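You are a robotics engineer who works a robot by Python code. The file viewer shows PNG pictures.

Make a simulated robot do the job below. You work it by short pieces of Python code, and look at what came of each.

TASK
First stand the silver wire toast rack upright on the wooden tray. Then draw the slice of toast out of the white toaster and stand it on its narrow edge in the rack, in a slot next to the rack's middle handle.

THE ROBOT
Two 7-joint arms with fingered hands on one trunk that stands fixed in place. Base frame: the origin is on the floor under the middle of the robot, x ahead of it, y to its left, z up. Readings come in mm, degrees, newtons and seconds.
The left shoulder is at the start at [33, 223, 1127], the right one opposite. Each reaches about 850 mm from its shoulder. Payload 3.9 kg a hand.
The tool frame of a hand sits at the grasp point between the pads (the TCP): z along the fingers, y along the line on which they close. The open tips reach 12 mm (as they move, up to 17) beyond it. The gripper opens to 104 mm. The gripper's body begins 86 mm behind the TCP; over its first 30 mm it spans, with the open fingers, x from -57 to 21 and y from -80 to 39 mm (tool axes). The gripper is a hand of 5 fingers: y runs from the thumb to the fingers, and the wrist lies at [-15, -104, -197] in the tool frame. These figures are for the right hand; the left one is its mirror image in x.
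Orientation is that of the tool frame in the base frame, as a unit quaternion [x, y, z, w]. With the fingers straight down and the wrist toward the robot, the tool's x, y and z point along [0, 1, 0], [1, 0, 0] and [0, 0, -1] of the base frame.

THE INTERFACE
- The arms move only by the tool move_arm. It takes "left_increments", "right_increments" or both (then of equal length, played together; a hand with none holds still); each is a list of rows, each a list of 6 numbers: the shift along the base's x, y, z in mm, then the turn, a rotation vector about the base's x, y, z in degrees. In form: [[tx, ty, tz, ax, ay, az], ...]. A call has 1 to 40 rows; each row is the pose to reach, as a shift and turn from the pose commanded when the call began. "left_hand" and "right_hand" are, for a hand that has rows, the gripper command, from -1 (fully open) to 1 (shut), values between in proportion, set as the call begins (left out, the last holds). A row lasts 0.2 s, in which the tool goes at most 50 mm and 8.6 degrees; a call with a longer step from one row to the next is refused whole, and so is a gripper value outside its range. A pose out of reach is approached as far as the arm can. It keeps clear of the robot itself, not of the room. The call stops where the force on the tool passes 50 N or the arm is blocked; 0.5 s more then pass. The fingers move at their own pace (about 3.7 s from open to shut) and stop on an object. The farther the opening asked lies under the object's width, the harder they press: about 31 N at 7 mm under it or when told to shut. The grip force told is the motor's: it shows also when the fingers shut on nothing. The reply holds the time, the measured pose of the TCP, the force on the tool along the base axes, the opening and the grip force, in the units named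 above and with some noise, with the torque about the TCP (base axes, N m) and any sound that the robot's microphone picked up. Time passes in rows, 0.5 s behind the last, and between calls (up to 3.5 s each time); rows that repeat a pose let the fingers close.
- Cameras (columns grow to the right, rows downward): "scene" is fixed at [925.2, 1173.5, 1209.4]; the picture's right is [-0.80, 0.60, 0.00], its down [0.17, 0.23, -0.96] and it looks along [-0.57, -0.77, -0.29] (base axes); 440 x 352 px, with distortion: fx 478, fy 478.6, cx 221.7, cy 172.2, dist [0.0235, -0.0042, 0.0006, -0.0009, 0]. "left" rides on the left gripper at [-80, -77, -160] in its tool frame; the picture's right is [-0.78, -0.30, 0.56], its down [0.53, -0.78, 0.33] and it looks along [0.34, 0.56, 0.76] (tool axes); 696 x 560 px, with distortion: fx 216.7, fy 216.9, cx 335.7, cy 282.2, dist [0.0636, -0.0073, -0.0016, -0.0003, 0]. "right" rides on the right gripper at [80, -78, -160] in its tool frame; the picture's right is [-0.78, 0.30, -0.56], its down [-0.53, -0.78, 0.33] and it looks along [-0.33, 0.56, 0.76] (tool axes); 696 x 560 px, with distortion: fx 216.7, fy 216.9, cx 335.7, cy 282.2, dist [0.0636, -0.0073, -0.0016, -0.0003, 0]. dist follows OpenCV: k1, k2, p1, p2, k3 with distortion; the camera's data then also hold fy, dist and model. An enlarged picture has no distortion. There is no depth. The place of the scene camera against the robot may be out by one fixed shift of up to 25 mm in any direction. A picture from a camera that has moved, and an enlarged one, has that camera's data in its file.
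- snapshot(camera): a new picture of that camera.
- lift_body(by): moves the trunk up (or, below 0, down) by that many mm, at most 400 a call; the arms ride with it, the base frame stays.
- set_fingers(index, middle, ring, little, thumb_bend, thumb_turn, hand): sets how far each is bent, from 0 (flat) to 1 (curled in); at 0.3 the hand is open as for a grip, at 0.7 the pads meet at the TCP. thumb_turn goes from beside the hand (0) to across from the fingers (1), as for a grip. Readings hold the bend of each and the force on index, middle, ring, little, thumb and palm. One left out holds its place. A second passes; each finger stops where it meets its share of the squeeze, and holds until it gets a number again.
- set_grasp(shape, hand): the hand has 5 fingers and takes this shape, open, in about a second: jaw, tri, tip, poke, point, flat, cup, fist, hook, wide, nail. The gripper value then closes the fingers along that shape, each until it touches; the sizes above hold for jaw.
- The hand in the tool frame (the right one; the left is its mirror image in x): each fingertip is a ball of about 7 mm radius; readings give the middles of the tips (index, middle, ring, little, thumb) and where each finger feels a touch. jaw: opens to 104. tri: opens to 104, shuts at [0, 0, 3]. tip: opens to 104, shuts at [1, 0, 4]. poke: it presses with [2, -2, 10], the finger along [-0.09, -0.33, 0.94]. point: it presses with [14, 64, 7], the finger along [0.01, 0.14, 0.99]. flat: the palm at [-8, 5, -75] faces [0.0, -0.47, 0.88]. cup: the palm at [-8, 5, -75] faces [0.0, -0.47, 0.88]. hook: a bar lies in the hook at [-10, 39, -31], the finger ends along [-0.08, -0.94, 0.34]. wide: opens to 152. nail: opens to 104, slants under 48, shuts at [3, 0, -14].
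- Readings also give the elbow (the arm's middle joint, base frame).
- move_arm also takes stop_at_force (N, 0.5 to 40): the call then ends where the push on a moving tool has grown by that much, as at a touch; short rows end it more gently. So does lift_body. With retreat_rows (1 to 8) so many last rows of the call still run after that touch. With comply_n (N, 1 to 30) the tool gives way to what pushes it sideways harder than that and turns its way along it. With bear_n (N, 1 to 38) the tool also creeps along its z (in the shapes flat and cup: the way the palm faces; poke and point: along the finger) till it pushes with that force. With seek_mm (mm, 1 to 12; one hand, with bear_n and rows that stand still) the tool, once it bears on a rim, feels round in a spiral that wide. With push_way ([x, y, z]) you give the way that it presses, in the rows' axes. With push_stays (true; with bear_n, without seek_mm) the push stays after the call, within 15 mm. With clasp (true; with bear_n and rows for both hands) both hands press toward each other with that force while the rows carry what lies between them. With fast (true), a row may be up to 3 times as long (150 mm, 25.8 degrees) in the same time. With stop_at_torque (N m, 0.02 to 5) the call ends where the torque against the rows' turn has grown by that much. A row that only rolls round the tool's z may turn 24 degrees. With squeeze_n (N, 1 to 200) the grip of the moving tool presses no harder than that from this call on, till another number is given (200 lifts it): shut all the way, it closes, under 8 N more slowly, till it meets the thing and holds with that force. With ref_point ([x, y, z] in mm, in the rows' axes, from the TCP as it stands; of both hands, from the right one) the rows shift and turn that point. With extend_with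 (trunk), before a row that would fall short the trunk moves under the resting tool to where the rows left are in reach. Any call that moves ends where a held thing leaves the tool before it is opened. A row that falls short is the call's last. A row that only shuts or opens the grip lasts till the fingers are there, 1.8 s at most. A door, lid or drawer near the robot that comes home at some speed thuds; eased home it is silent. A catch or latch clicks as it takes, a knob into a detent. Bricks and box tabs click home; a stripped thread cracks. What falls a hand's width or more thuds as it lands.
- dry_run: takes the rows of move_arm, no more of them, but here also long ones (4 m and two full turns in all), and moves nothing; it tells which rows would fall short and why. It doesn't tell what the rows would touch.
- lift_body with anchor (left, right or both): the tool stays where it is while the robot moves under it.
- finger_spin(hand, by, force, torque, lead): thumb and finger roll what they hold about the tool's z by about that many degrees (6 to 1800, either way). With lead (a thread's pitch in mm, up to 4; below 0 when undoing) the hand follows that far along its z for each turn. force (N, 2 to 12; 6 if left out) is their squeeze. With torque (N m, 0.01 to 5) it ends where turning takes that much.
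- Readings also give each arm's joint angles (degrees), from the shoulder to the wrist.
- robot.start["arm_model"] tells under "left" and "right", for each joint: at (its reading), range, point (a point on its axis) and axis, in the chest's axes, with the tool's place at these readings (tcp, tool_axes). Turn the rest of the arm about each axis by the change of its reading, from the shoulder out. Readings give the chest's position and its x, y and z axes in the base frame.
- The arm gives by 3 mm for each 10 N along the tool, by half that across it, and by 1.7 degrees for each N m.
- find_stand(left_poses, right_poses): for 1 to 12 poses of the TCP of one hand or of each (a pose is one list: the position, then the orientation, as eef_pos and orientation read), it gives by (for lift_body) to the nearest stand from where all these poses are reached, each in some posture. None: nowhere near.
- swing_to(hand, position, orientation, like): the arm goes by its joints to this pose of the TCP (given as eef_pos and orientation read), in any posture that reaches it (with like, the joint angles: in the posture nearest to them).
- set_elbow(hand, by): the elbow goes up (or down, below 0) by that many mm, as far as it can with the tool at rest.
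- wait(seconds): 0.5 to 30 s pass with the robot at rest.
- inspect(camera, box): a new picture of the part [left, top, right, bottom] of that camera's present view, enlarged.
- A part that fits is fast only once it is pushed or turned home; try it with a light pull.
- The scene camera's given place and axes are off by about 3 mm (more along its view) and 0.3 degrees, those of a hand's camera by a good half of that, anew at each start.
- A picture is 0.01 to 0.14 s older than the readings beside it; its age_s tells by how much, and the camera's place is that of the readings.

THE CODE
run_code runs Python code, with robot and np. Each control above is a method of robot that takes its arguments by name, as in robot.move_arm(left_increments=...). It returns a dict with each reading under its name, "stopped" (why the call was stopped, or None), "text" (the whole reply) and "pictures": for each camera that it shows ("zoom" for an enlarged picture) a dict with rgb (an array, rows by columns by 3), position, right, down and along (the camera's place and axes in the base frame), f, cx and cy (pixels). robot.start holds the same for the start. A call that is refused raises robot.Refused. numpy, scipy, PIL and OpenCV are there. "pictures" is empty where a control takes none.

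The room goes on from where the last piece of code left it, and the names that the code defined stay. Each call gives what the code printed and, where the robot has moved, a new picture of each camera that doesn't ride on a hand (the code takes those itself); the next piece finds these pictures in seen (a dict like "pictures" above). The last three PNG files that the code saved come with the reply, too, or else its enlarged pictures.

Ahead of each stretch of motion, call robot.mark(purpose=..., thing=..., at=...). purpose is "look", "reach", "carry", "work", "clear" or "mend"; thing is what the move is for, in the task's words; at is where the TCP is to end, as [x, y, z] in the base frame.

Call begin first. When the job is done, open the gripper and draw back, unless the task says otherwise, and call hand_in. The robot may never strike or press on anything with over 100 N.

Request:
begin()

```text
The code runs in /workdir/runs/start0.
t: 0.0
left_eef_pos: [368.4, 449.8, 1065.8]
left_orientation: [0.707, 0.707, 0.0, 0.0]
left_force: [1.0, -0.7, 0.1]
left_torque: [0.0, -0.01, 0.01]
left_opening: 103.5
left_gripper_force: 0.1
left_shape: jaw
left_bend: [0.3, 0.3, 0.3, 0.3, 0.3, 0.97]
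left_finger forces: [0.0, 0.1, 0.1, 0.0, 0.1, 0.1]
left_fingertips: [[-5.8, 58.2, 3.8], [11.0, 59.1, 4.5], [28.1, 60.0, -0.5], [42.8, 57.3, -19.4], [0.0, -59.1, 2.0]]
left_joint angles: [12.7, 74.8, 33.3, 117.9, 79.7, -99.4, 19.1]
left_elbow: [60.5, 540.6, 1054.0]
right_eef_pos: [431.1, 68.3, 1085.1]
right_orientation: [0.707, 0.707, -0.002, -0.001]
right_force: [0.0, 0.5, 0.3]
right_torque: [0.01, 0.02, 0.01]
right_opening: 103.8
right_gripper_force: 0.0
right_shape: jaw
right_bend: [0.3, 0.3, 0.3, 0.3, 0.3, 0.97]
right_finger forces: [0.0, 0.1, 0.0, 0.1, 0.0, 0.0]
right_fingertips: [[5.1, 57.5, 3.2], [-10.7, 58.5, 4.0], [-28.0, 58.8, 0.0], [-43.3, 56.9, -18.2], [-0.5, -58.6, 2.2]]
right_joint angles: [113.1, 7.9, -80.2, 101.4, -106.7, 100.2, -89.5]
right_elbow: [342.7, -246.9, 1233.3]
trunk travel left (down, up): [-244.0, 147.0]
chest position: [-5.7, 2.9, 1128.9]
chest axes: [[0.9968, 0.0002, -0.0794], [-0.0004, 1.0, -0.0023], [0.0794, 0.0023, 0.9968]]
at 0 s; pictures: scene
```

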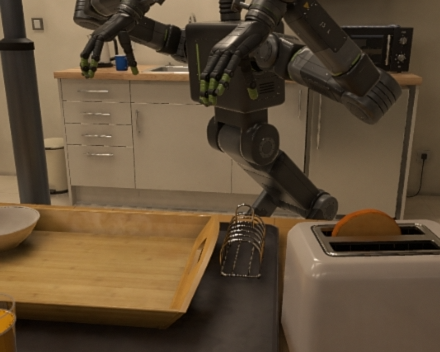

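```python
from PIL import Image
import json
print(robot.start.keys())
print(json.dumps(robot.start['arm_model'],default=lambda o:np.array(o).tolist()))
def save(p,name,s=1):
    im=Image.fromarray(np.asarray(p['rgb']).astype(np.uint8))
    if s!=1: im=im.resize((int(im.width*s),int(im.height*s)),Image.LANCZOS)
    im.save(name)
S0=robot.snapshot(camera='scene')['pictures']['scene']
L0=robot.snapshot(camera='left')['pictures']['left']
R0=robot.snapshot(camera='right')['pictures']['right']
save(S0,'s0.png',2.5);save(L0,'l0.png',1.6);save(R0,'r0.png',1.6)
for p in (S0,L0,R0): print({k:v for k,v in p.items() if k!='rgb'})
```

```text
dict_keys(['stopped', 'text', 't', 'left_eef_pos', 'left_orientation', 'left_force', 'left_torque', 'left_opening', 'left_gripper_force', 'left_shape', 'left_bend', 'left_finger forces', 'left_fingertips', 'left_joint angles', 'left_elbow', 'right_eef_pos', 'right_orientation', 'right_force', 'right_torque', 'right_opening', 'right_gripper_force', 'right_shape', 'right_bend', 'right_finger forces', 'right_fingertips', 'right_joint angles', 'right_elbow', 'trunk travel left (down, up)', 'chest position', 'chest axes', 'pictures', 'arm_model'])
{"left": {"at": [12.74, 74.76, 33.32, 117.92, 79.75, -99.4, 19.14], "range": [[-66.0, 170.0], [-23.0, 147.0], [-147.0, 147.0], [2.0, 144.0], [-164.0, 164.0], [-115.0, 115.0], [-172.0, 172.0]], "point": [[39.2, 150.9, 0.9], [39.2, 220.5, 1.1], [44.9, 315.3, -23.9], [72.1, 539.6, -68.2], [136.7, 526.5, 5.5], [257.9, 459.5, 157.5], [294.4, 459.7, 116.3]], "axis": [[0.0002, -1.0, -0.0023], [0.9753, -0.0003, 0.2211], [-0.058, -0.9654, 0.2542], [0.7141, -0.218, -0.6653], [-0.5894, 0.3257, -0.7393], [-0.2447, -0.9441, -0.2208], [-0.6633, -0.0031, 0.7484]], "slides": [false, false, false, false, false, false, false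], "tcp": [377.7, 445.3, -30.9], "tool_axes": [[-0.0007, 1.0, 0.0035], [0.9968, 0.0005, 0.0793], [0.0793, 0.0036, -0.9968]]}, "right": {"at": [113.13, 7.89, -80.2, 101.4, -106.69, 100.2, -89.53], "range": [[-66.0, 170.0], [-23.0, 147.0], [-147.0, 147.0], [2.0, 144.0], [-164.0, 164.0], [-115.0, 115.0], [-172.0, 172.0]], "point": [[39.3, -156.1, 0.2], [39.3, -225.6, 0.1], [128.8, -239.2, 38.3], [338.8, -251.3, 131.8], [344.9, -155.0, 153.0], [319.4, 47.3, 179.9], [355.9, 47.4, 138.7]], "axis": [[0.0002, -1.0, -0.0023], [0.3934, 0.0022, -0.9194], [0.9107, -0.1379, 0.3893], [-0.4091, -0.1707, 0.8964], [-0.1239, 0.9836, 0.1308], [-0.7485, -0.0061, -0.6631], [0.6631, 0.003, -0.7485]], "slides": [false, false, false, false, false, false, false], "tcp": [439.1, 63.0, -8.4], "tool_axes": [[-0.0004, 1.0, 0.0036], [0.9969, 0.0001, 0.0791], [0.0791, 0.0037, -0.9969]]}}
{'position': array([ 925.2, 1173.5, 1209.4]), 'right': array([-0.8014,  0.5981,  0.    ]), 'down': array([ 0.1735,  0.2325, -0.957 ]), 'along': array([-0.5724, -0.7669, -0.2901]), 'f': 478.0, 'cx': 221.7, 'cy': 172.2, 'fy': 478.6, 'dist': array([ 0.0235, -0.0042,  0.0006, -0.0009,  0.    ]), 'model': 'radial', 'age_s': 0.118}
{'position': array([ 291. ,  371.8, 1225.9]), 'right': array([-0.2975, -0.776 , -0.5561]), 'down': array([-0.7763,  0.5356, -0.3322]), 'along': array([ 0.5557,  0.3329, -0.7619]), 'f': 216.7, 'cx': 335.7, 'cy': 282.2, 'fy': 216.9, 'dist': array([ 0.0636, -0.0073, -0.0016, -0.0003,  0.    ]), 'model': 'radial', 'age_s': 0.015}
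{'position': array([ 353.3,  148.1, 1245. ]), 'right': array([ 0.2964, -0.7759,  0.5569]), 'down': array([-0.7766, -0.5352, -0.3325]), 'along': array([ 0.556 , -0.3339, -0.7612]), 'f': 216.7, 'cx': 335.7, 'cy': 282.2, 'fy': 216.9, 'dist': array([ 0.0636, -0.0073, -0.0016, -0.0003,  0.    ]), 'model': 'radial', 'age_s': 0.022}
at 0 s; pictures: s0.png, l0.png, r0.png
```

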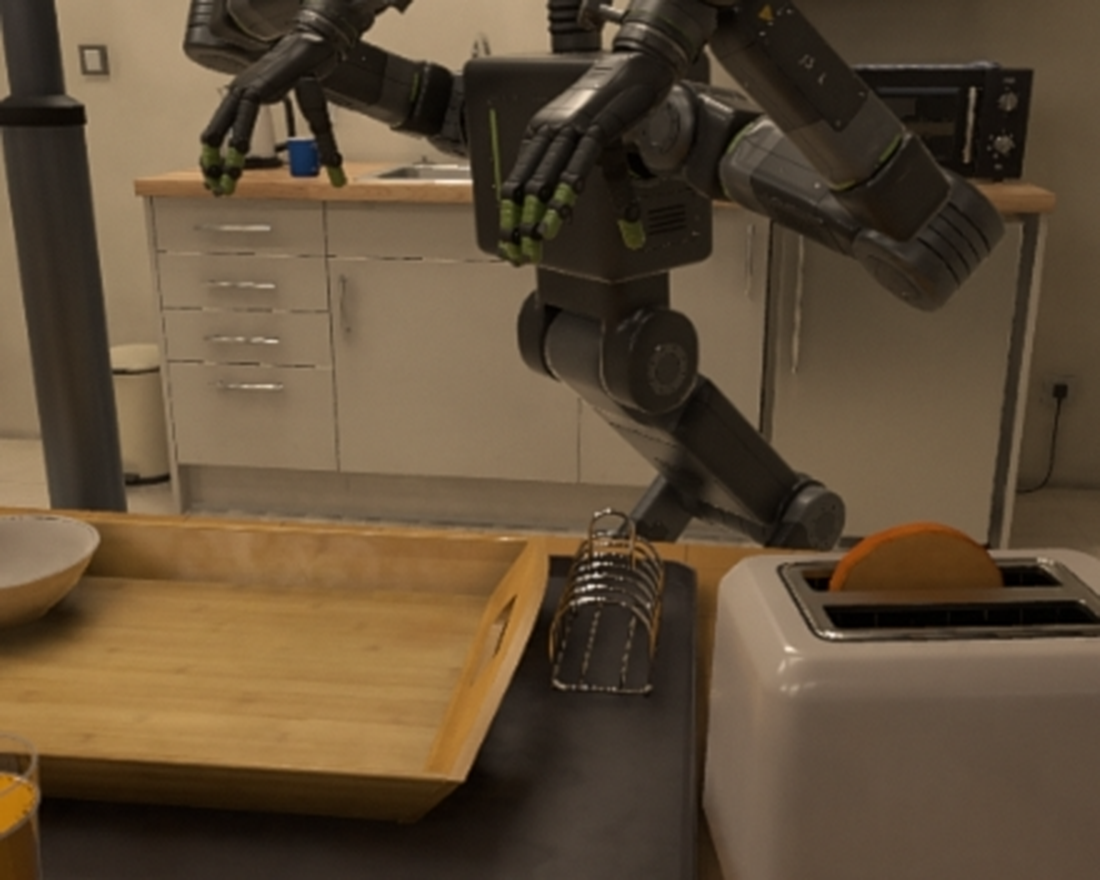

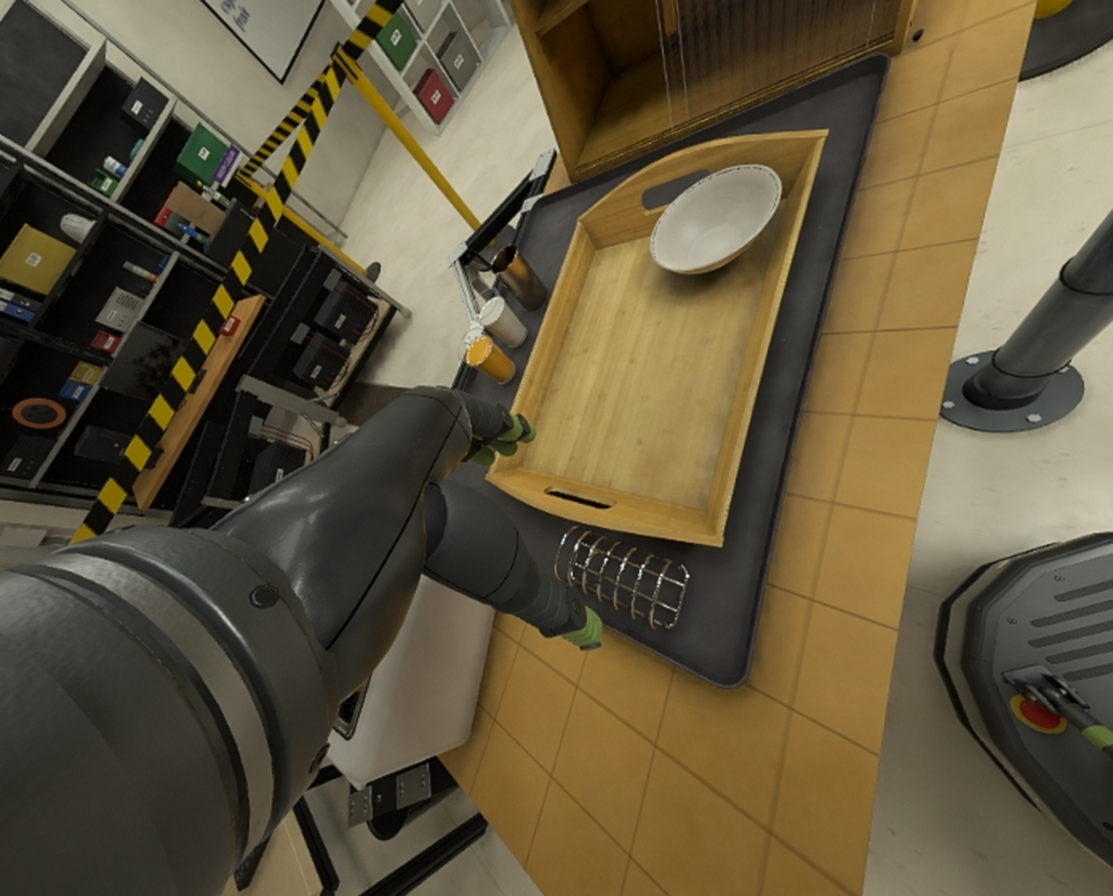

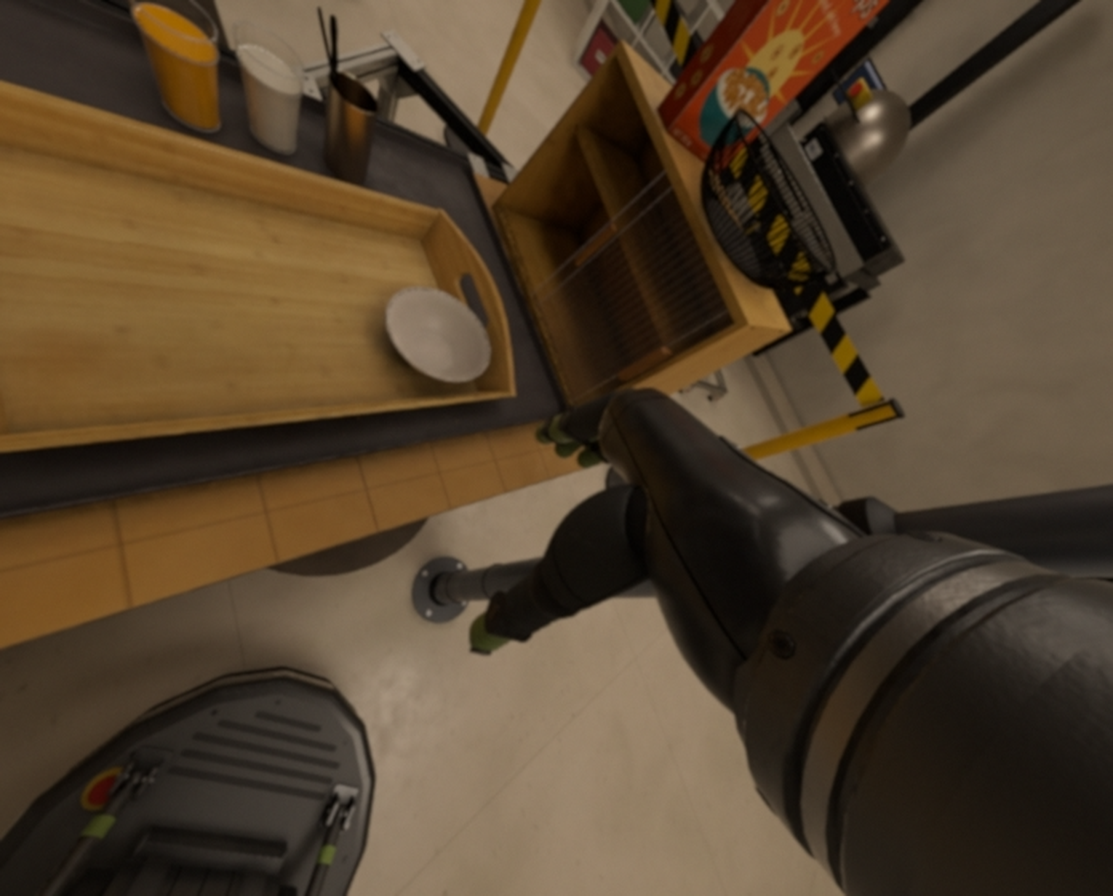

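```python
import cv2
from scipy.spatial.transform import Rotation as Rot
def Kd(p):
    K=np.array([[p['f'],0,p['cx']],[0,p.get('fy',p['f']),p['cy']],[0,0,1.]])
    d=np.array(p.get('dist',np.zeros(5)) if p.get('dist',None) is not None else np.zeros(5),float)
    return K,d
def Rm(p): return np.array([p['right'],p['down'],p['along']],float)
def ray(p,u,v):
    K,d=Kd(p)
    n=cv2.undistortPointsIter(np.array([[[u,v]]],float),K,d,None,None,(3,100,1e-9))[0,0]
    r=Rm(p).T@np.array([n[0],n[1],1]);return np.array(p['position'],float),r/np.linalg.norm(r)
def proj(p,X):
    K,d=Kd(p);X=np.atleast_2d(np.array(X,float))
    c=(X-np.array(p['position']))@Rm(p).T
    return cv2.projectPoints(c,np.zeros(3),np.zeros(3),K,d)[0].reshape(-1,2)
def onz(p,u,v,z):
    o,r=ray(p,u,v);return o+r*(z-o[2])/r[2]
def tri(*obs):
    A=np.zeros((3,3));b=np.zeros(3);rs=[]
    for p,u,v in obs:
        o,r=ray(p,u,v);M=np.eye(3)-np.outer(r,r);A+=M;b+=M@o;rs.append((o,M))
    X=np.linalg.solve(A,b)
    return X.round(1),[round(float(np.linalg.norm(M@(X-o))),1) for o,M in rs]
def zoom(cam,box,name=None):
    p=robot.inspect(camera=cam,box=box)['pictures']['zoom']
    if name: save(p,name)
    return p
ZS1=zoom('scene',[200,195,290,285],'zs1.png')
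ZL1=zoom('left',[335,305,445,415],'zl1.png')
ZS2=zoom('scene',[300,180,440,290],'zs2.png')
for p in (ZS1,ZL1,ZS2): print(p['rgb'].shape,{k:v for k,v in p.items() if k!='rgb'})
```

```text
(351, 440, 3) {'position': array([ 925.2, 1173.5, 1209.4]), 'right': array([-0.8014,  0.5981,  0.    ]), 'down': array([ 0.1735,  0.2325, -0.957 ]), 'along': array([-0.5724, -0.7669, -0.2901]), 'f': 1868.4, 'cx': 128.9, 'cy': -89.1, 'age_s': 0.118}
(562, 696, 3) {'position': array([ 291. ,  371.8, 1225.9]), 'right': array([-0.2975, -0.776 , -0.5561]), 'down': array([-0.7763,  0.5356, -0.3322]), 'along': array([ 0.5557,  0.3329, -0.7619]), 'f': 1131.5, 'cx': 68.5, 'cy': -117.7, 'age_s': 0.015}
(351, 440, 3) {'position': array([ 925.2, 1173.5, 1209.4]), 'right': array([-0.8014,  0.5981,  0.    ]), 'down': array([ 0.1735,  0.2325, -0.957 ]), 'along': array([-0.5724, -0.7669, -0.2901]), 'f': 1509.6, 'cx': -247.1, 'cy': -22.3, 'age_s': 0.118}
at 0 s; pictures: zs1.png, zl1.png, zs2.png
```

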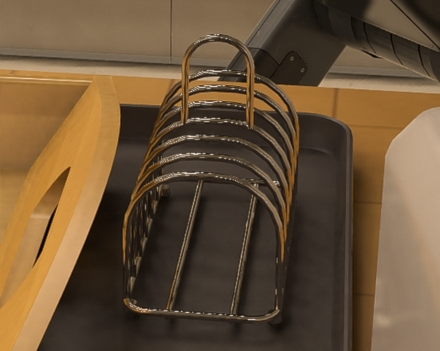

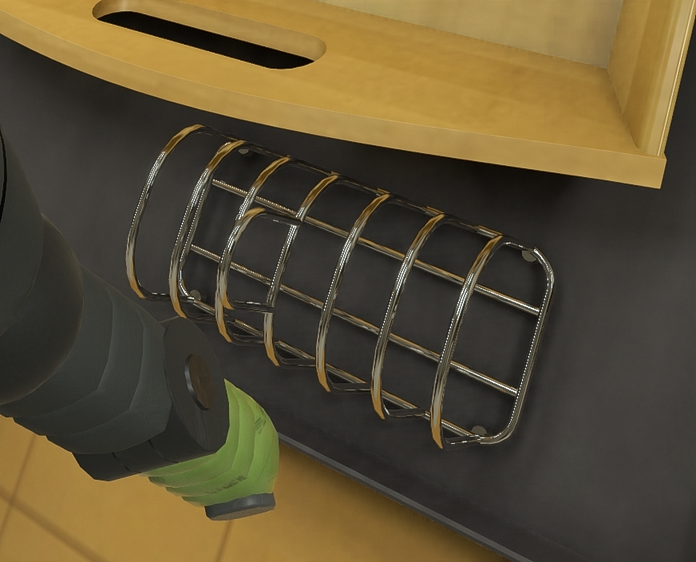

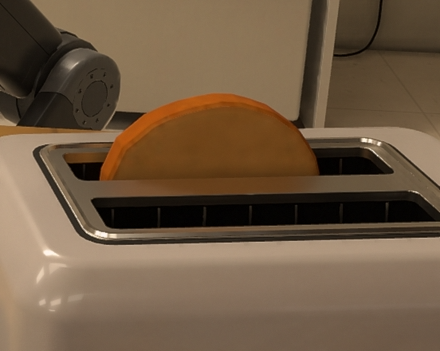

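```python
from PIL import ImageDraw
def draw(p,name,pts=None,lines=None,s=2,grid=False):
    im=Image.fromarray(np.asarray(p['rgb']).astype(np.uint8));im=im.resize((int(im.width*s),int(im.height*s)),Image.LANCZOS)
    d=ImageDraw.Draw(im)
    if pts is not None:
        for u,v in proj(p,pts):
            u=(u+.5)*s-.5;v=(v+.5)*s-.5
            d.line([u-5,v,u+5,v],fill=(255,0,0));d.line([u,v-5,u,v+5],fill=(255,0,0))
    for l in lines or []:
        q=(proj(p,l)+.5)*s-.5
        d.line([tuple(x) for x in q],fill=(0,255,255))
    im.save(name)
def tips(r,h):
    return np.array(r[h+'_eef_pos'])+Rot.from_quat(r[h+'_orientation']).apply(r[h+'_fingertips'])
st=robot.start
ZH1=zoom('scene',[190,55,270,119]);ZH2=zoom('scene',[70,30,150,94])
draw(ZH1,'zh1.png',tips(st,'left'));draw(ZH2,'zh2.png',tips(st,'right'))
print(proj(ZH1,tips(st,'left'))*2,proj(ZH2,tips(st,'right'))*2)
print(tri((ZS1,217,36),(ZL1,227,250)))
print(tri((S0,464/2.5,779/2.5),(L0,486/1.6,478/1.6)))
print(tri((S0,541/2.5,540/2.5),(L0,722/1.6,546/1.6)))
```

```text
[[130.96763703 604.21853088]
 [183.72295415 622.37241062]
 [238.950121   606.74835393]
 [305.16393326 500.30835508]
 [684.35955164 534.15419052]] [[231.741441   585.02403993]
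 [199.36138689 582.38757256]
 [166.23781747 556.87867541]
 [141.15626457 466.93413163]
 [707.89574291 541.86329297]]
(array([382.9, 515.3, 887.5]), [2.0, 2.0])
(array([605.1, 656.3, 815.1]), [0.6, 0.6])
(array([359.6, 396.8, 819.4]), [0.1, 0.1])
at 0 s; pictures: zh1.png, zh2.png
```

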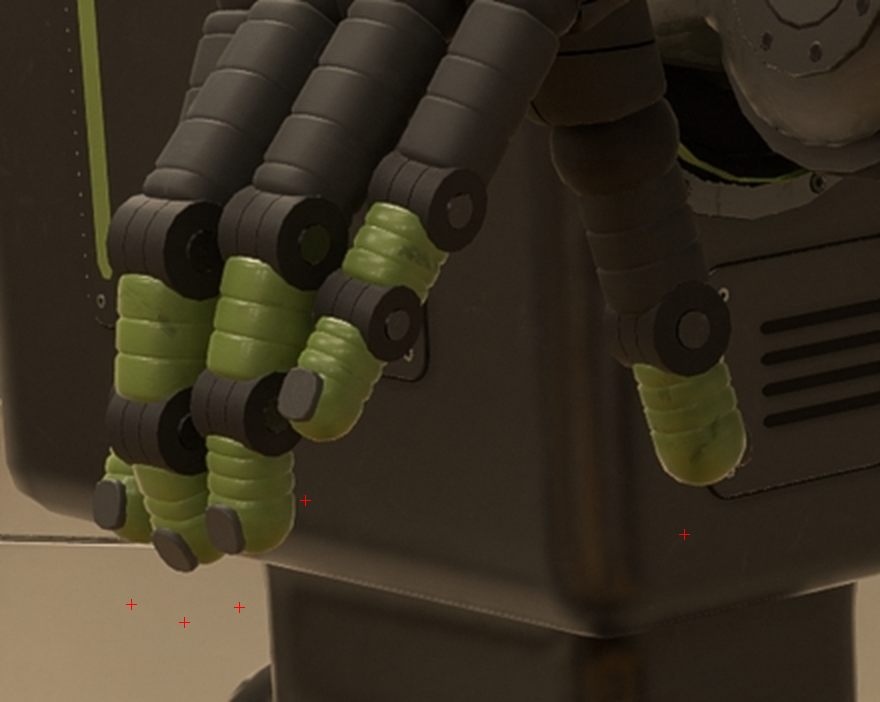

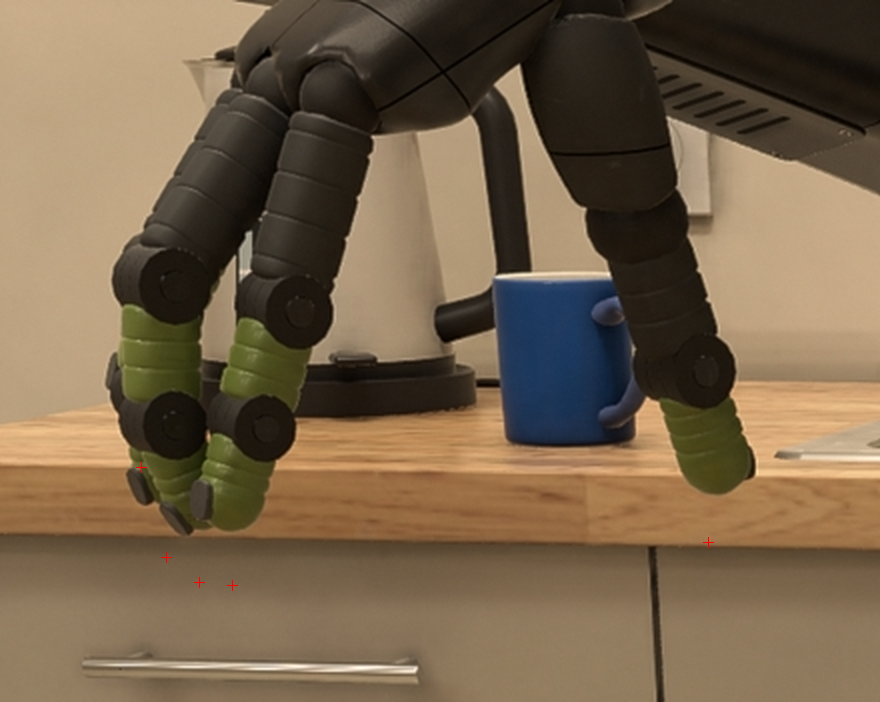

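```python
print(tri((R0,443/1.6,210/1.6),(L0,580/1.6,219/1.6)))
print(tri((R0,516/1.6,396/1.6),(L0,828/1.6,130/1.6)))
print('floor',tri((R0,421/1.6,239/1.6),(L0,597/1.6,249/1.6)))
ZL2=zoom('left',[340,50,540,210]);ZR2=zoom('right',[200,110,380,270]);ZL3=zoom('left',[290,240,470,384])
draw(ZL2,'a.png',s=1.5);draw(ZR2,'b.png',s=1.5);draw(ZL3,'c.png',s=1.5)
```

```text
(array([999.7, 296.5, 802.8]), [0.4, 0.4])
(array([754.9,  26.8, 797.3]), [1.8, 1.8])
floor (array([946.8, 300.4, 764.8]), [0.1, 0.1])
at 0 s; pictures: a.png, b.png, c.png
```

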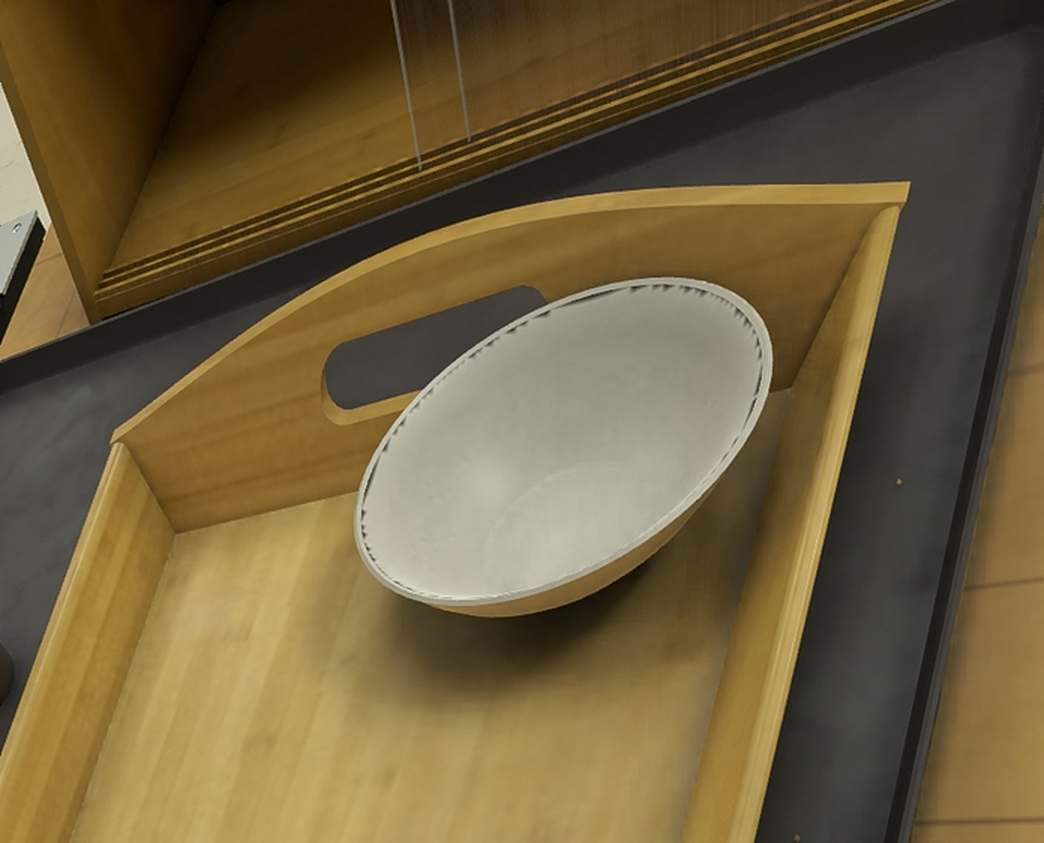

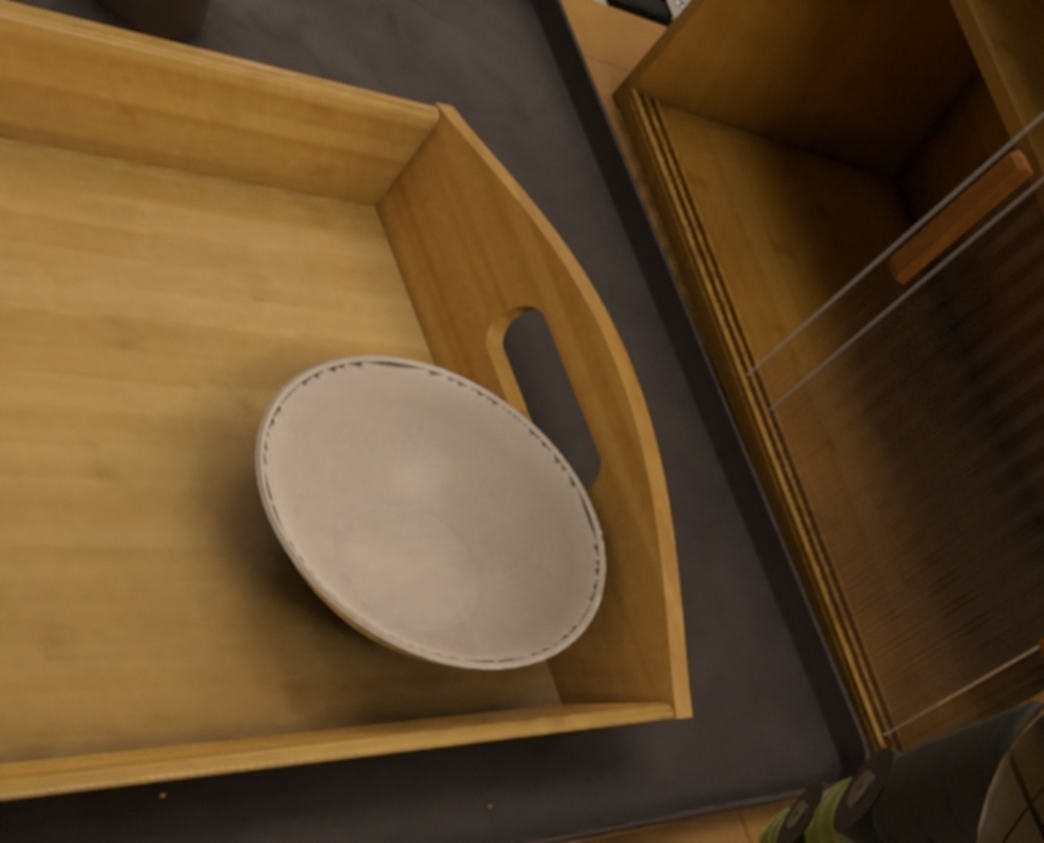

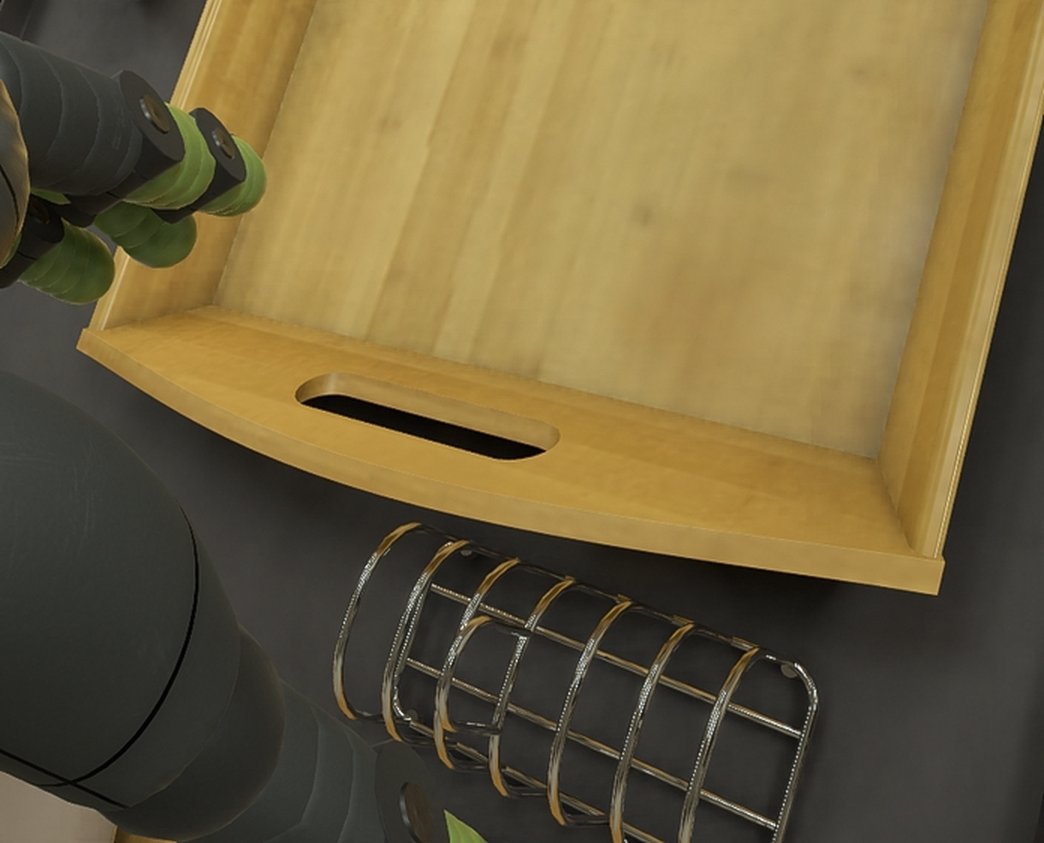

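```python
def px(p,u,v,s): return (p,(u+.5)/s-.5,(v+.5)/s-.5)
print('C',tri(px(ZL2,112,433,1.5),px(ZR2,452,106,1.5)))
print('D',tri(px(ZL2,910,182,1.5),px(ZR2,692,717,1.5)))
print('Cf',tri(px(ZL2,176,534,1.5),px(ZR2,378,206,1.5)))
print('crumb',tri(px(ZL2,899,482,1.5),px(ZR2,490,806,1.5)))
print('crumb2',tri(px(ZL2,797,838,1.5),px(ZR2,163,795,1.5)))
for z in (795,800,805):
    print(z,onz(*px(ZL3,77,347,1.5),z),onz(*px(ZL3,939,595,1.5),z),onz(*px(ZL2,112,433,1.5),z),onz(*px(ZL2,910,182,1.5),z))
ZS3=zoom('scene',[120,200,290,336]);draw(ZS3,'a.png',s=2.5)
ZS4=zoom('scene',[205,198,280,284]);draw(ZS4,'b.png',s=2.5)
draw(ZL1,'c.png',s=1.6)
```

```text
C (array([1007.1,  299. ,  800.4]), [1.4, 1.4])
D (array([752. ,  28. , 800.5]), [1.6, 1.6])
Cf (array([953.6, 301.3, 758.1]), [0.9, 0.9])
crumb (array([673.2,  85.8, 750.2]), [1.6, 1.6])
crumb2 (array([580.5, 200.1, 739.6]), [11.3, 11.3])
795 [621.87428646 671.80653897 795.        ] [362.51519827 398.63706526 795.        ] [1019.08911326  298.16834852  795.        ] [760.2267265   23.17161996 795.        ]
800 [618.03494686 668.325377   800.        ] [361.68536307 398.32565815 800.        ] [1010.64064362  299.02274225  800.        ] [754.78199772  27.21697132 800.        ]
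805 [614.19560726 664.84421502 805.        ] [360.85552786 398.01425103 805.        ] [1002.19217399  299.87713598  805.        ] [749.33726894  31.26232267 805.        ]
at 0 s; pictures: a.png, b.png, c.png
```

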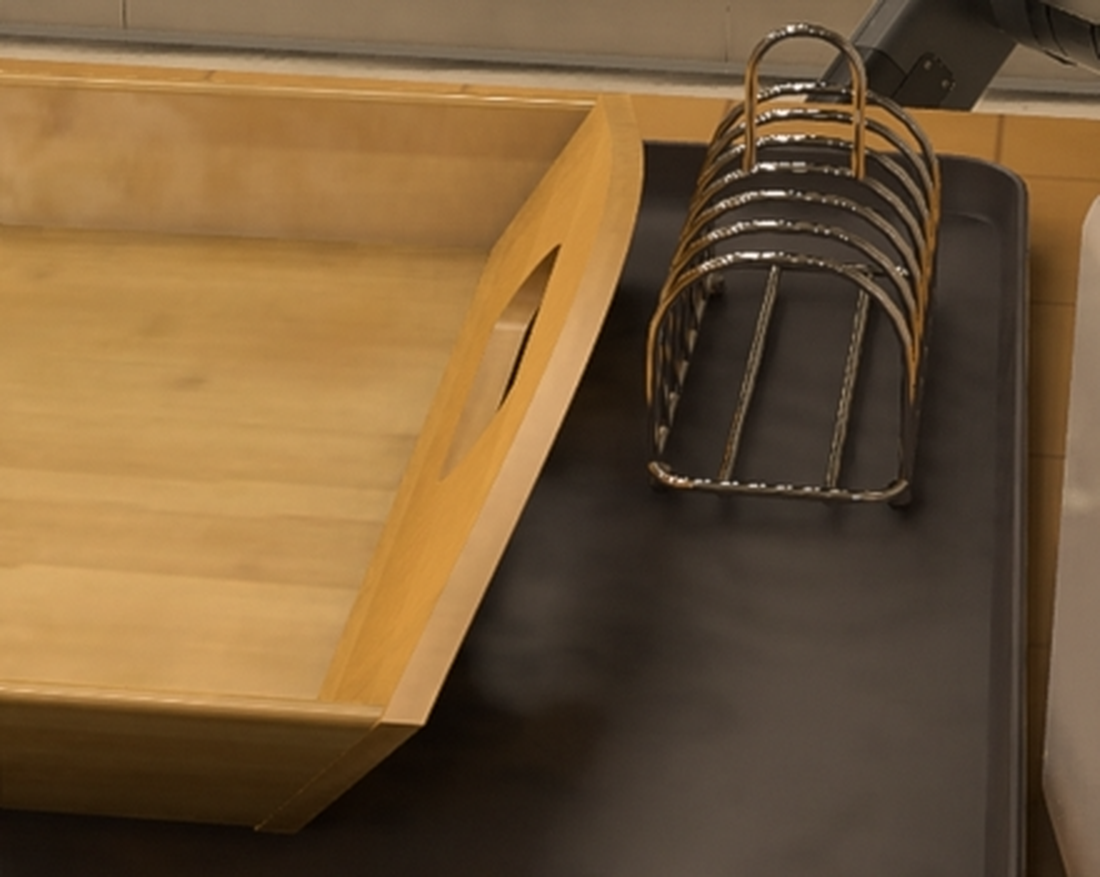

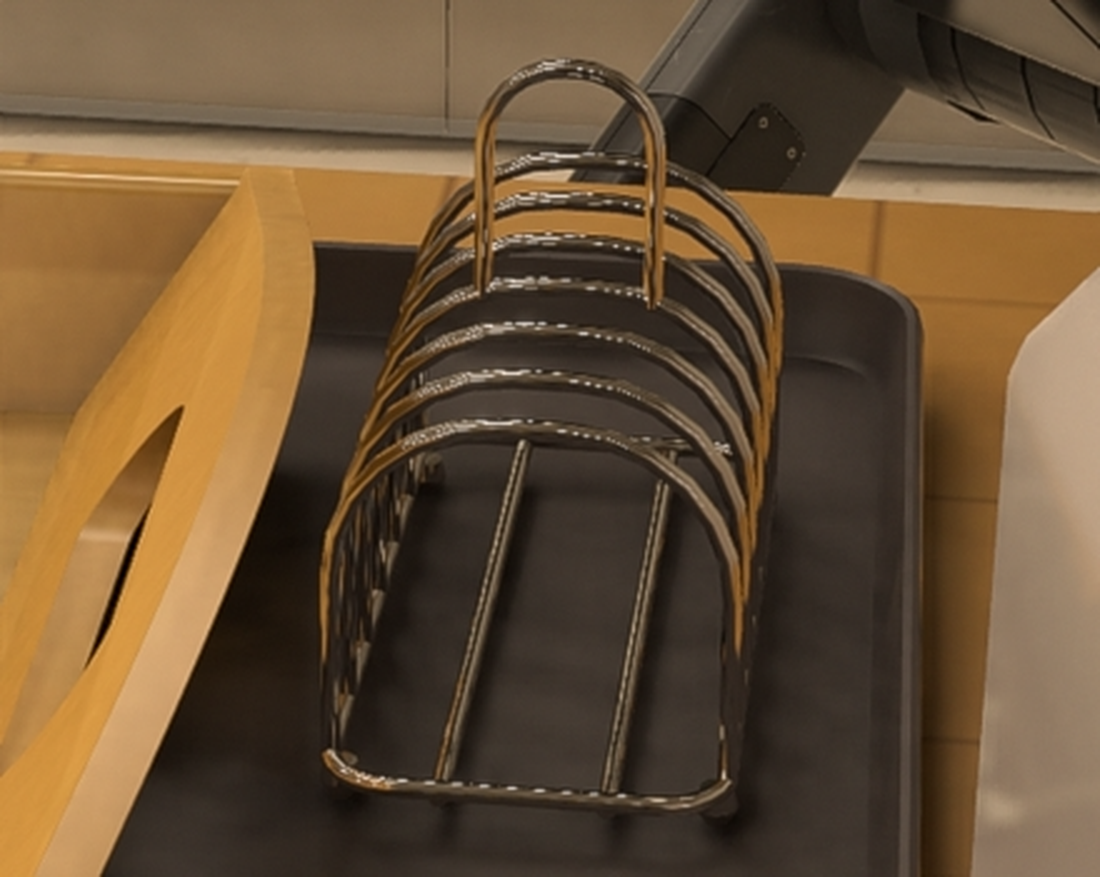

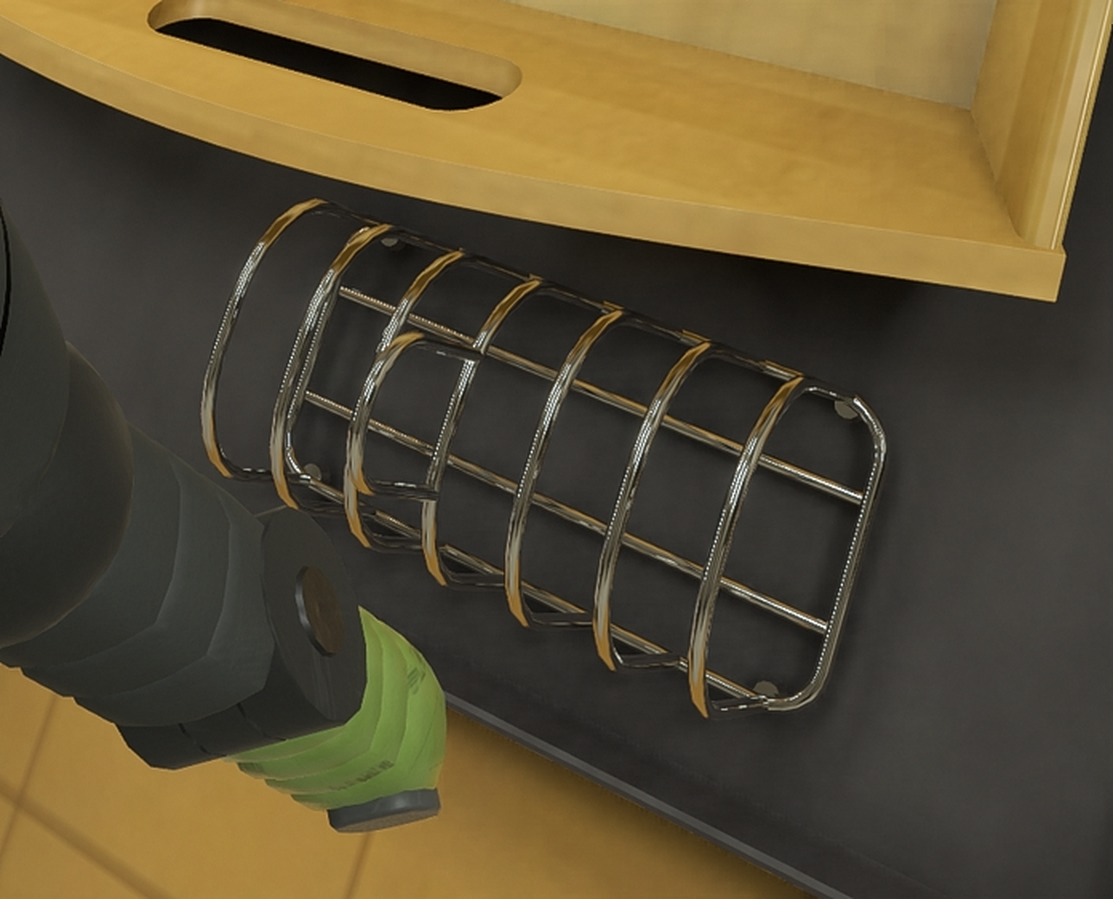

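```python
from scipy.optimize import least_squares
def adj(p,c):
    q=dict(p);R=Rot.from_rotvec(np.radians(c[3:6]))
    q['position']=np.array(p['position'])+c[:3]
    for k in('right','down','along'):q[k]=R.apply(np.array(p[k]))
    return q
tl=tips(st,'left');tr=tips(st,'right')
known=[(px(ZH1,703,446,2),tl[4]),(px(ZH1,323,403,2),tl[3]),(px(ZH1,256,514,2),tl[2]),(px(ZH2,717,461,2),tr[4]),(px(ZH2,235,499,2),tr[0])]
P={
'A':[('S',px(ZS4,293,170,2.5)),('L',px(ZL1,1064,252,1.6))],
'B':[('S',px(ZS3,425,724,2.5)),('L',px(ZL3,77,347,1.5))],
'C':[('L',px(ZL2,112,433,1.5)),('R',px(ZR2,452,106,1.5))],
'D':[('L',px(ZL2,910,182,1.5)),('R',px(ZR2,692,717,1.5))],
'Cf':[('L',px(ZL2,176,534,1.5)),('R',px(ZR2,378,206,1.5))],
'Af':[('L',px(ZL3,878,459,1.5)),('S',px(ZS3,492,252,2.5))],
'knot':[('L',px(ZL3,641,215,1.5)),('S',px(ZS3,193,381,2.5))],
'r1':[('L',px(ZL1,338,289,1.6)),('S',px(ZS4,442,788,2.5))],
'r2':[('L',px(ZL1,301,393,1.6)),('S',px(ZS4,609,799,2.5))],
'r3':[('L',px(ZL1,868,501,1.6)),('S',px(ZS4,526,438,2.5))],
'r4':[('L',px(ZL1,832,631,1.6)),('S',px(ZS4,671,445,2.5))],
'h1':[('L',px(ZL1,478,355,1.6)),('S',px(ZS4,481,292,2.5))],
'h2':[('L',px(ZL1,434,495,1.6)),('S',px(ZS4,653,302,2.5))],
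}
P['A'][1]=('L',px(ZL1,1056,301,1.6))
names=list(P)
X0=np.array([tri(*[o for c,o in P[n]])[0] for n in names])
def res(x):
    C={'S':x[:6],'L':x[6:12],'R':x[12:18]};X=dict(zip(names,x[18:].reshape(-1,3)));r=[]
    r+=list(x[:3]/15)+list(x[3:6]/.3)+list(x[6:9]/1.5)+list(x[9:12]/.17)+list(x[12:15]/1.5)+list(x[15:18]/.17)
    def e(c,o,Xp,s):
        q=adj(o[0],C[c]);d=np.linalg.norm(Xp-q['position'])
        return list((proj(q,Xp)[0]-np.array(o[1:]))*((Xp-q['position'])@q['along'])/q['f']/s)
    for o,Xp in known:r+=e('S',o,Xp,1.2)
    for n in names:
        for c,o in P[n]:r+=e(c,o,X[n],.6)
    zz=np.array([X[k][2] for k in 'ABCD']);r+=list((zz-zz.mean())/.3)
    zz=np.array([X[k][2] for k in ('Cf','Af','knot')]);r+=list((zz-zz.mean())/.5)
    zz=np.array([X[k][2] for k in ('r1','r2','r3','r4')]);r+=list((zz-zz.mean())/.3)
    r+=list((X['A']+X['C']-X['B']-X['D'])/1)
    return np.array(r)
sol=least_squares(res,np.r_[np.zeros(18),X0.ravel()])
np.set_printoptions(precision=2,suppress=True,linewidth=150)
print(sol.x[:18].reshape(3,6),sol.cost)
X=dict(zip(names,sol.x[18:].reshape(-1,3)))
for n in names:print(n,X[n])
cS=sol.x[:6];cL=sol.x[6:12]
```

```text
[[  3.61  -3.22 -11.31   0.32  -0.06  -0.1 ]
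 [ -0.63  -1.05   0.6    0.05   0.04  -0.02]
 [  0.68   0.87   0.02   0.06  -0.07   0.06]] 6.38673530514426
A [360.28 397.33 805.97]
B [613.   664.3  805.91]
C [999.49 298.82 805.91]
D [746.93  31.19 805.97]
Cf [947.71 301.44 763.07]
Af [413.15 393.11 762.65]
knot [537.7  417.86 763.36]
r1 [448.08 560.98 763.32]
r2 [427.37 582.47 763.43]
r3 [346.02 458.66 763.42]
r4 [324.92 479.64 763.51]
h1 [397.85 508.52 827.05]
h2 [375.04 531.31 827.11]
at 0 s; pictures: none, as the robot has not moved
```

```python
c0=(X['r1']+X['r2']+X['r3']+X['r4'])/4
ua=(X['r1']+X['r2']-X['r3']-X['r4']);ua[2]=0;ua/=np.linalg.norm(ua);va=np.cross([0,0,1],ua)
print(c0,np.degrees(np.arctan2(ua[1],ua[0])))
def onpl(p,u,v,P0,n):
    o,r=ray(p,u,v);return o+r*((np.array(P0)-o)@n)/(r@n)
def loc(Xp):return np.array([(Xp-c0)@ua,(Xp-c0)@va,Xp[2]])
zs4=adj(ZS4,cS);zl1=adj(ZL1,cL)
for u,v in[(568,58),(568,69),(568,80),(475,170),(495,170),(646,170),(667,170),(565,286),(488,120),(655,130)]:
    print((u,v),loc(onpl(*px(zs4,u,v,2.5),c0,ua)))
for u,v in[(222,338),(299,365),(372,395),(446,425),(537,460),(623,492),(722,535)]:
    print(loc(onz(*px(zl1,u,v,1.6),829.3)))
for u,v in[(327,560),(325,620),(332,740),(742,600),(738,680),(728,780),(535,430),(400,450),(680,478)]:
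    print((u,v),loc(onpl(*px(zs4,u,v,2.5),c0+ua*65,ua)))
ZL4=zoom('left',[190,350,340,500]);draw(ZL4,'a.png',s=1.5)
ZS5=zoom('scene',[270,205,440,352]);draw(ZS5,'b.png',s=2.5)
ZS6=zoom('scene',[325,195,410,263]);draw(ZS6,'c.png',s=2.5)
```

```text
[386.6  520.44 763.42] 45.089989923802754
(568, 58) [ -0.    -0.98 875.1 ]
(568, 69) [ -0.    -0.94 872.93]
(568, 80) [ -0.    -0.91 870.76]
(475, 170) [ -0.   -18.01 851.83]
(495, 170) [ -0.   -14.26 852.05]
(646, 170) [ -0.    13.9  853.74]
(667, 170) [ -0.    17.79 853.97]
(565, 286) [ -0.    -0.79 829.47]
(488, 120) [  0.   -15.69 861.97]
(655, 130) [  0.    15.39 861.79]
[ 62.82   2.99 829.3 ]
[ 40.45   1.54 829.3 ]
[ 20.16   1.15 829.3 ]
[  0.8   0.7 829.3]
[-21.4   -0.19 829.3 ]
[-40.98  -1.18 829.3 ]
[-62.4   -1.12 829.3 ]
(327, 560) [ 65.   -36.45 802.54]
(325, 620) [ 65.   -36.78 790.71]
(332, 740) [ 65.   -35.47 766.93]
(742, 600) [ 65.    37.16 800.17]
(738, 680) [ 65.    36.88 784.52]
(728, 780) [ 65.    35.63 764.64]
(535, 430) [ 65.     0.22 830.3 ]
(400, 450) [ 65.   -23.53 824.82]
(680, 478) [ 65.    25.75 822.88]
at 0 s; pictures: a.png, b.png, c.png
```

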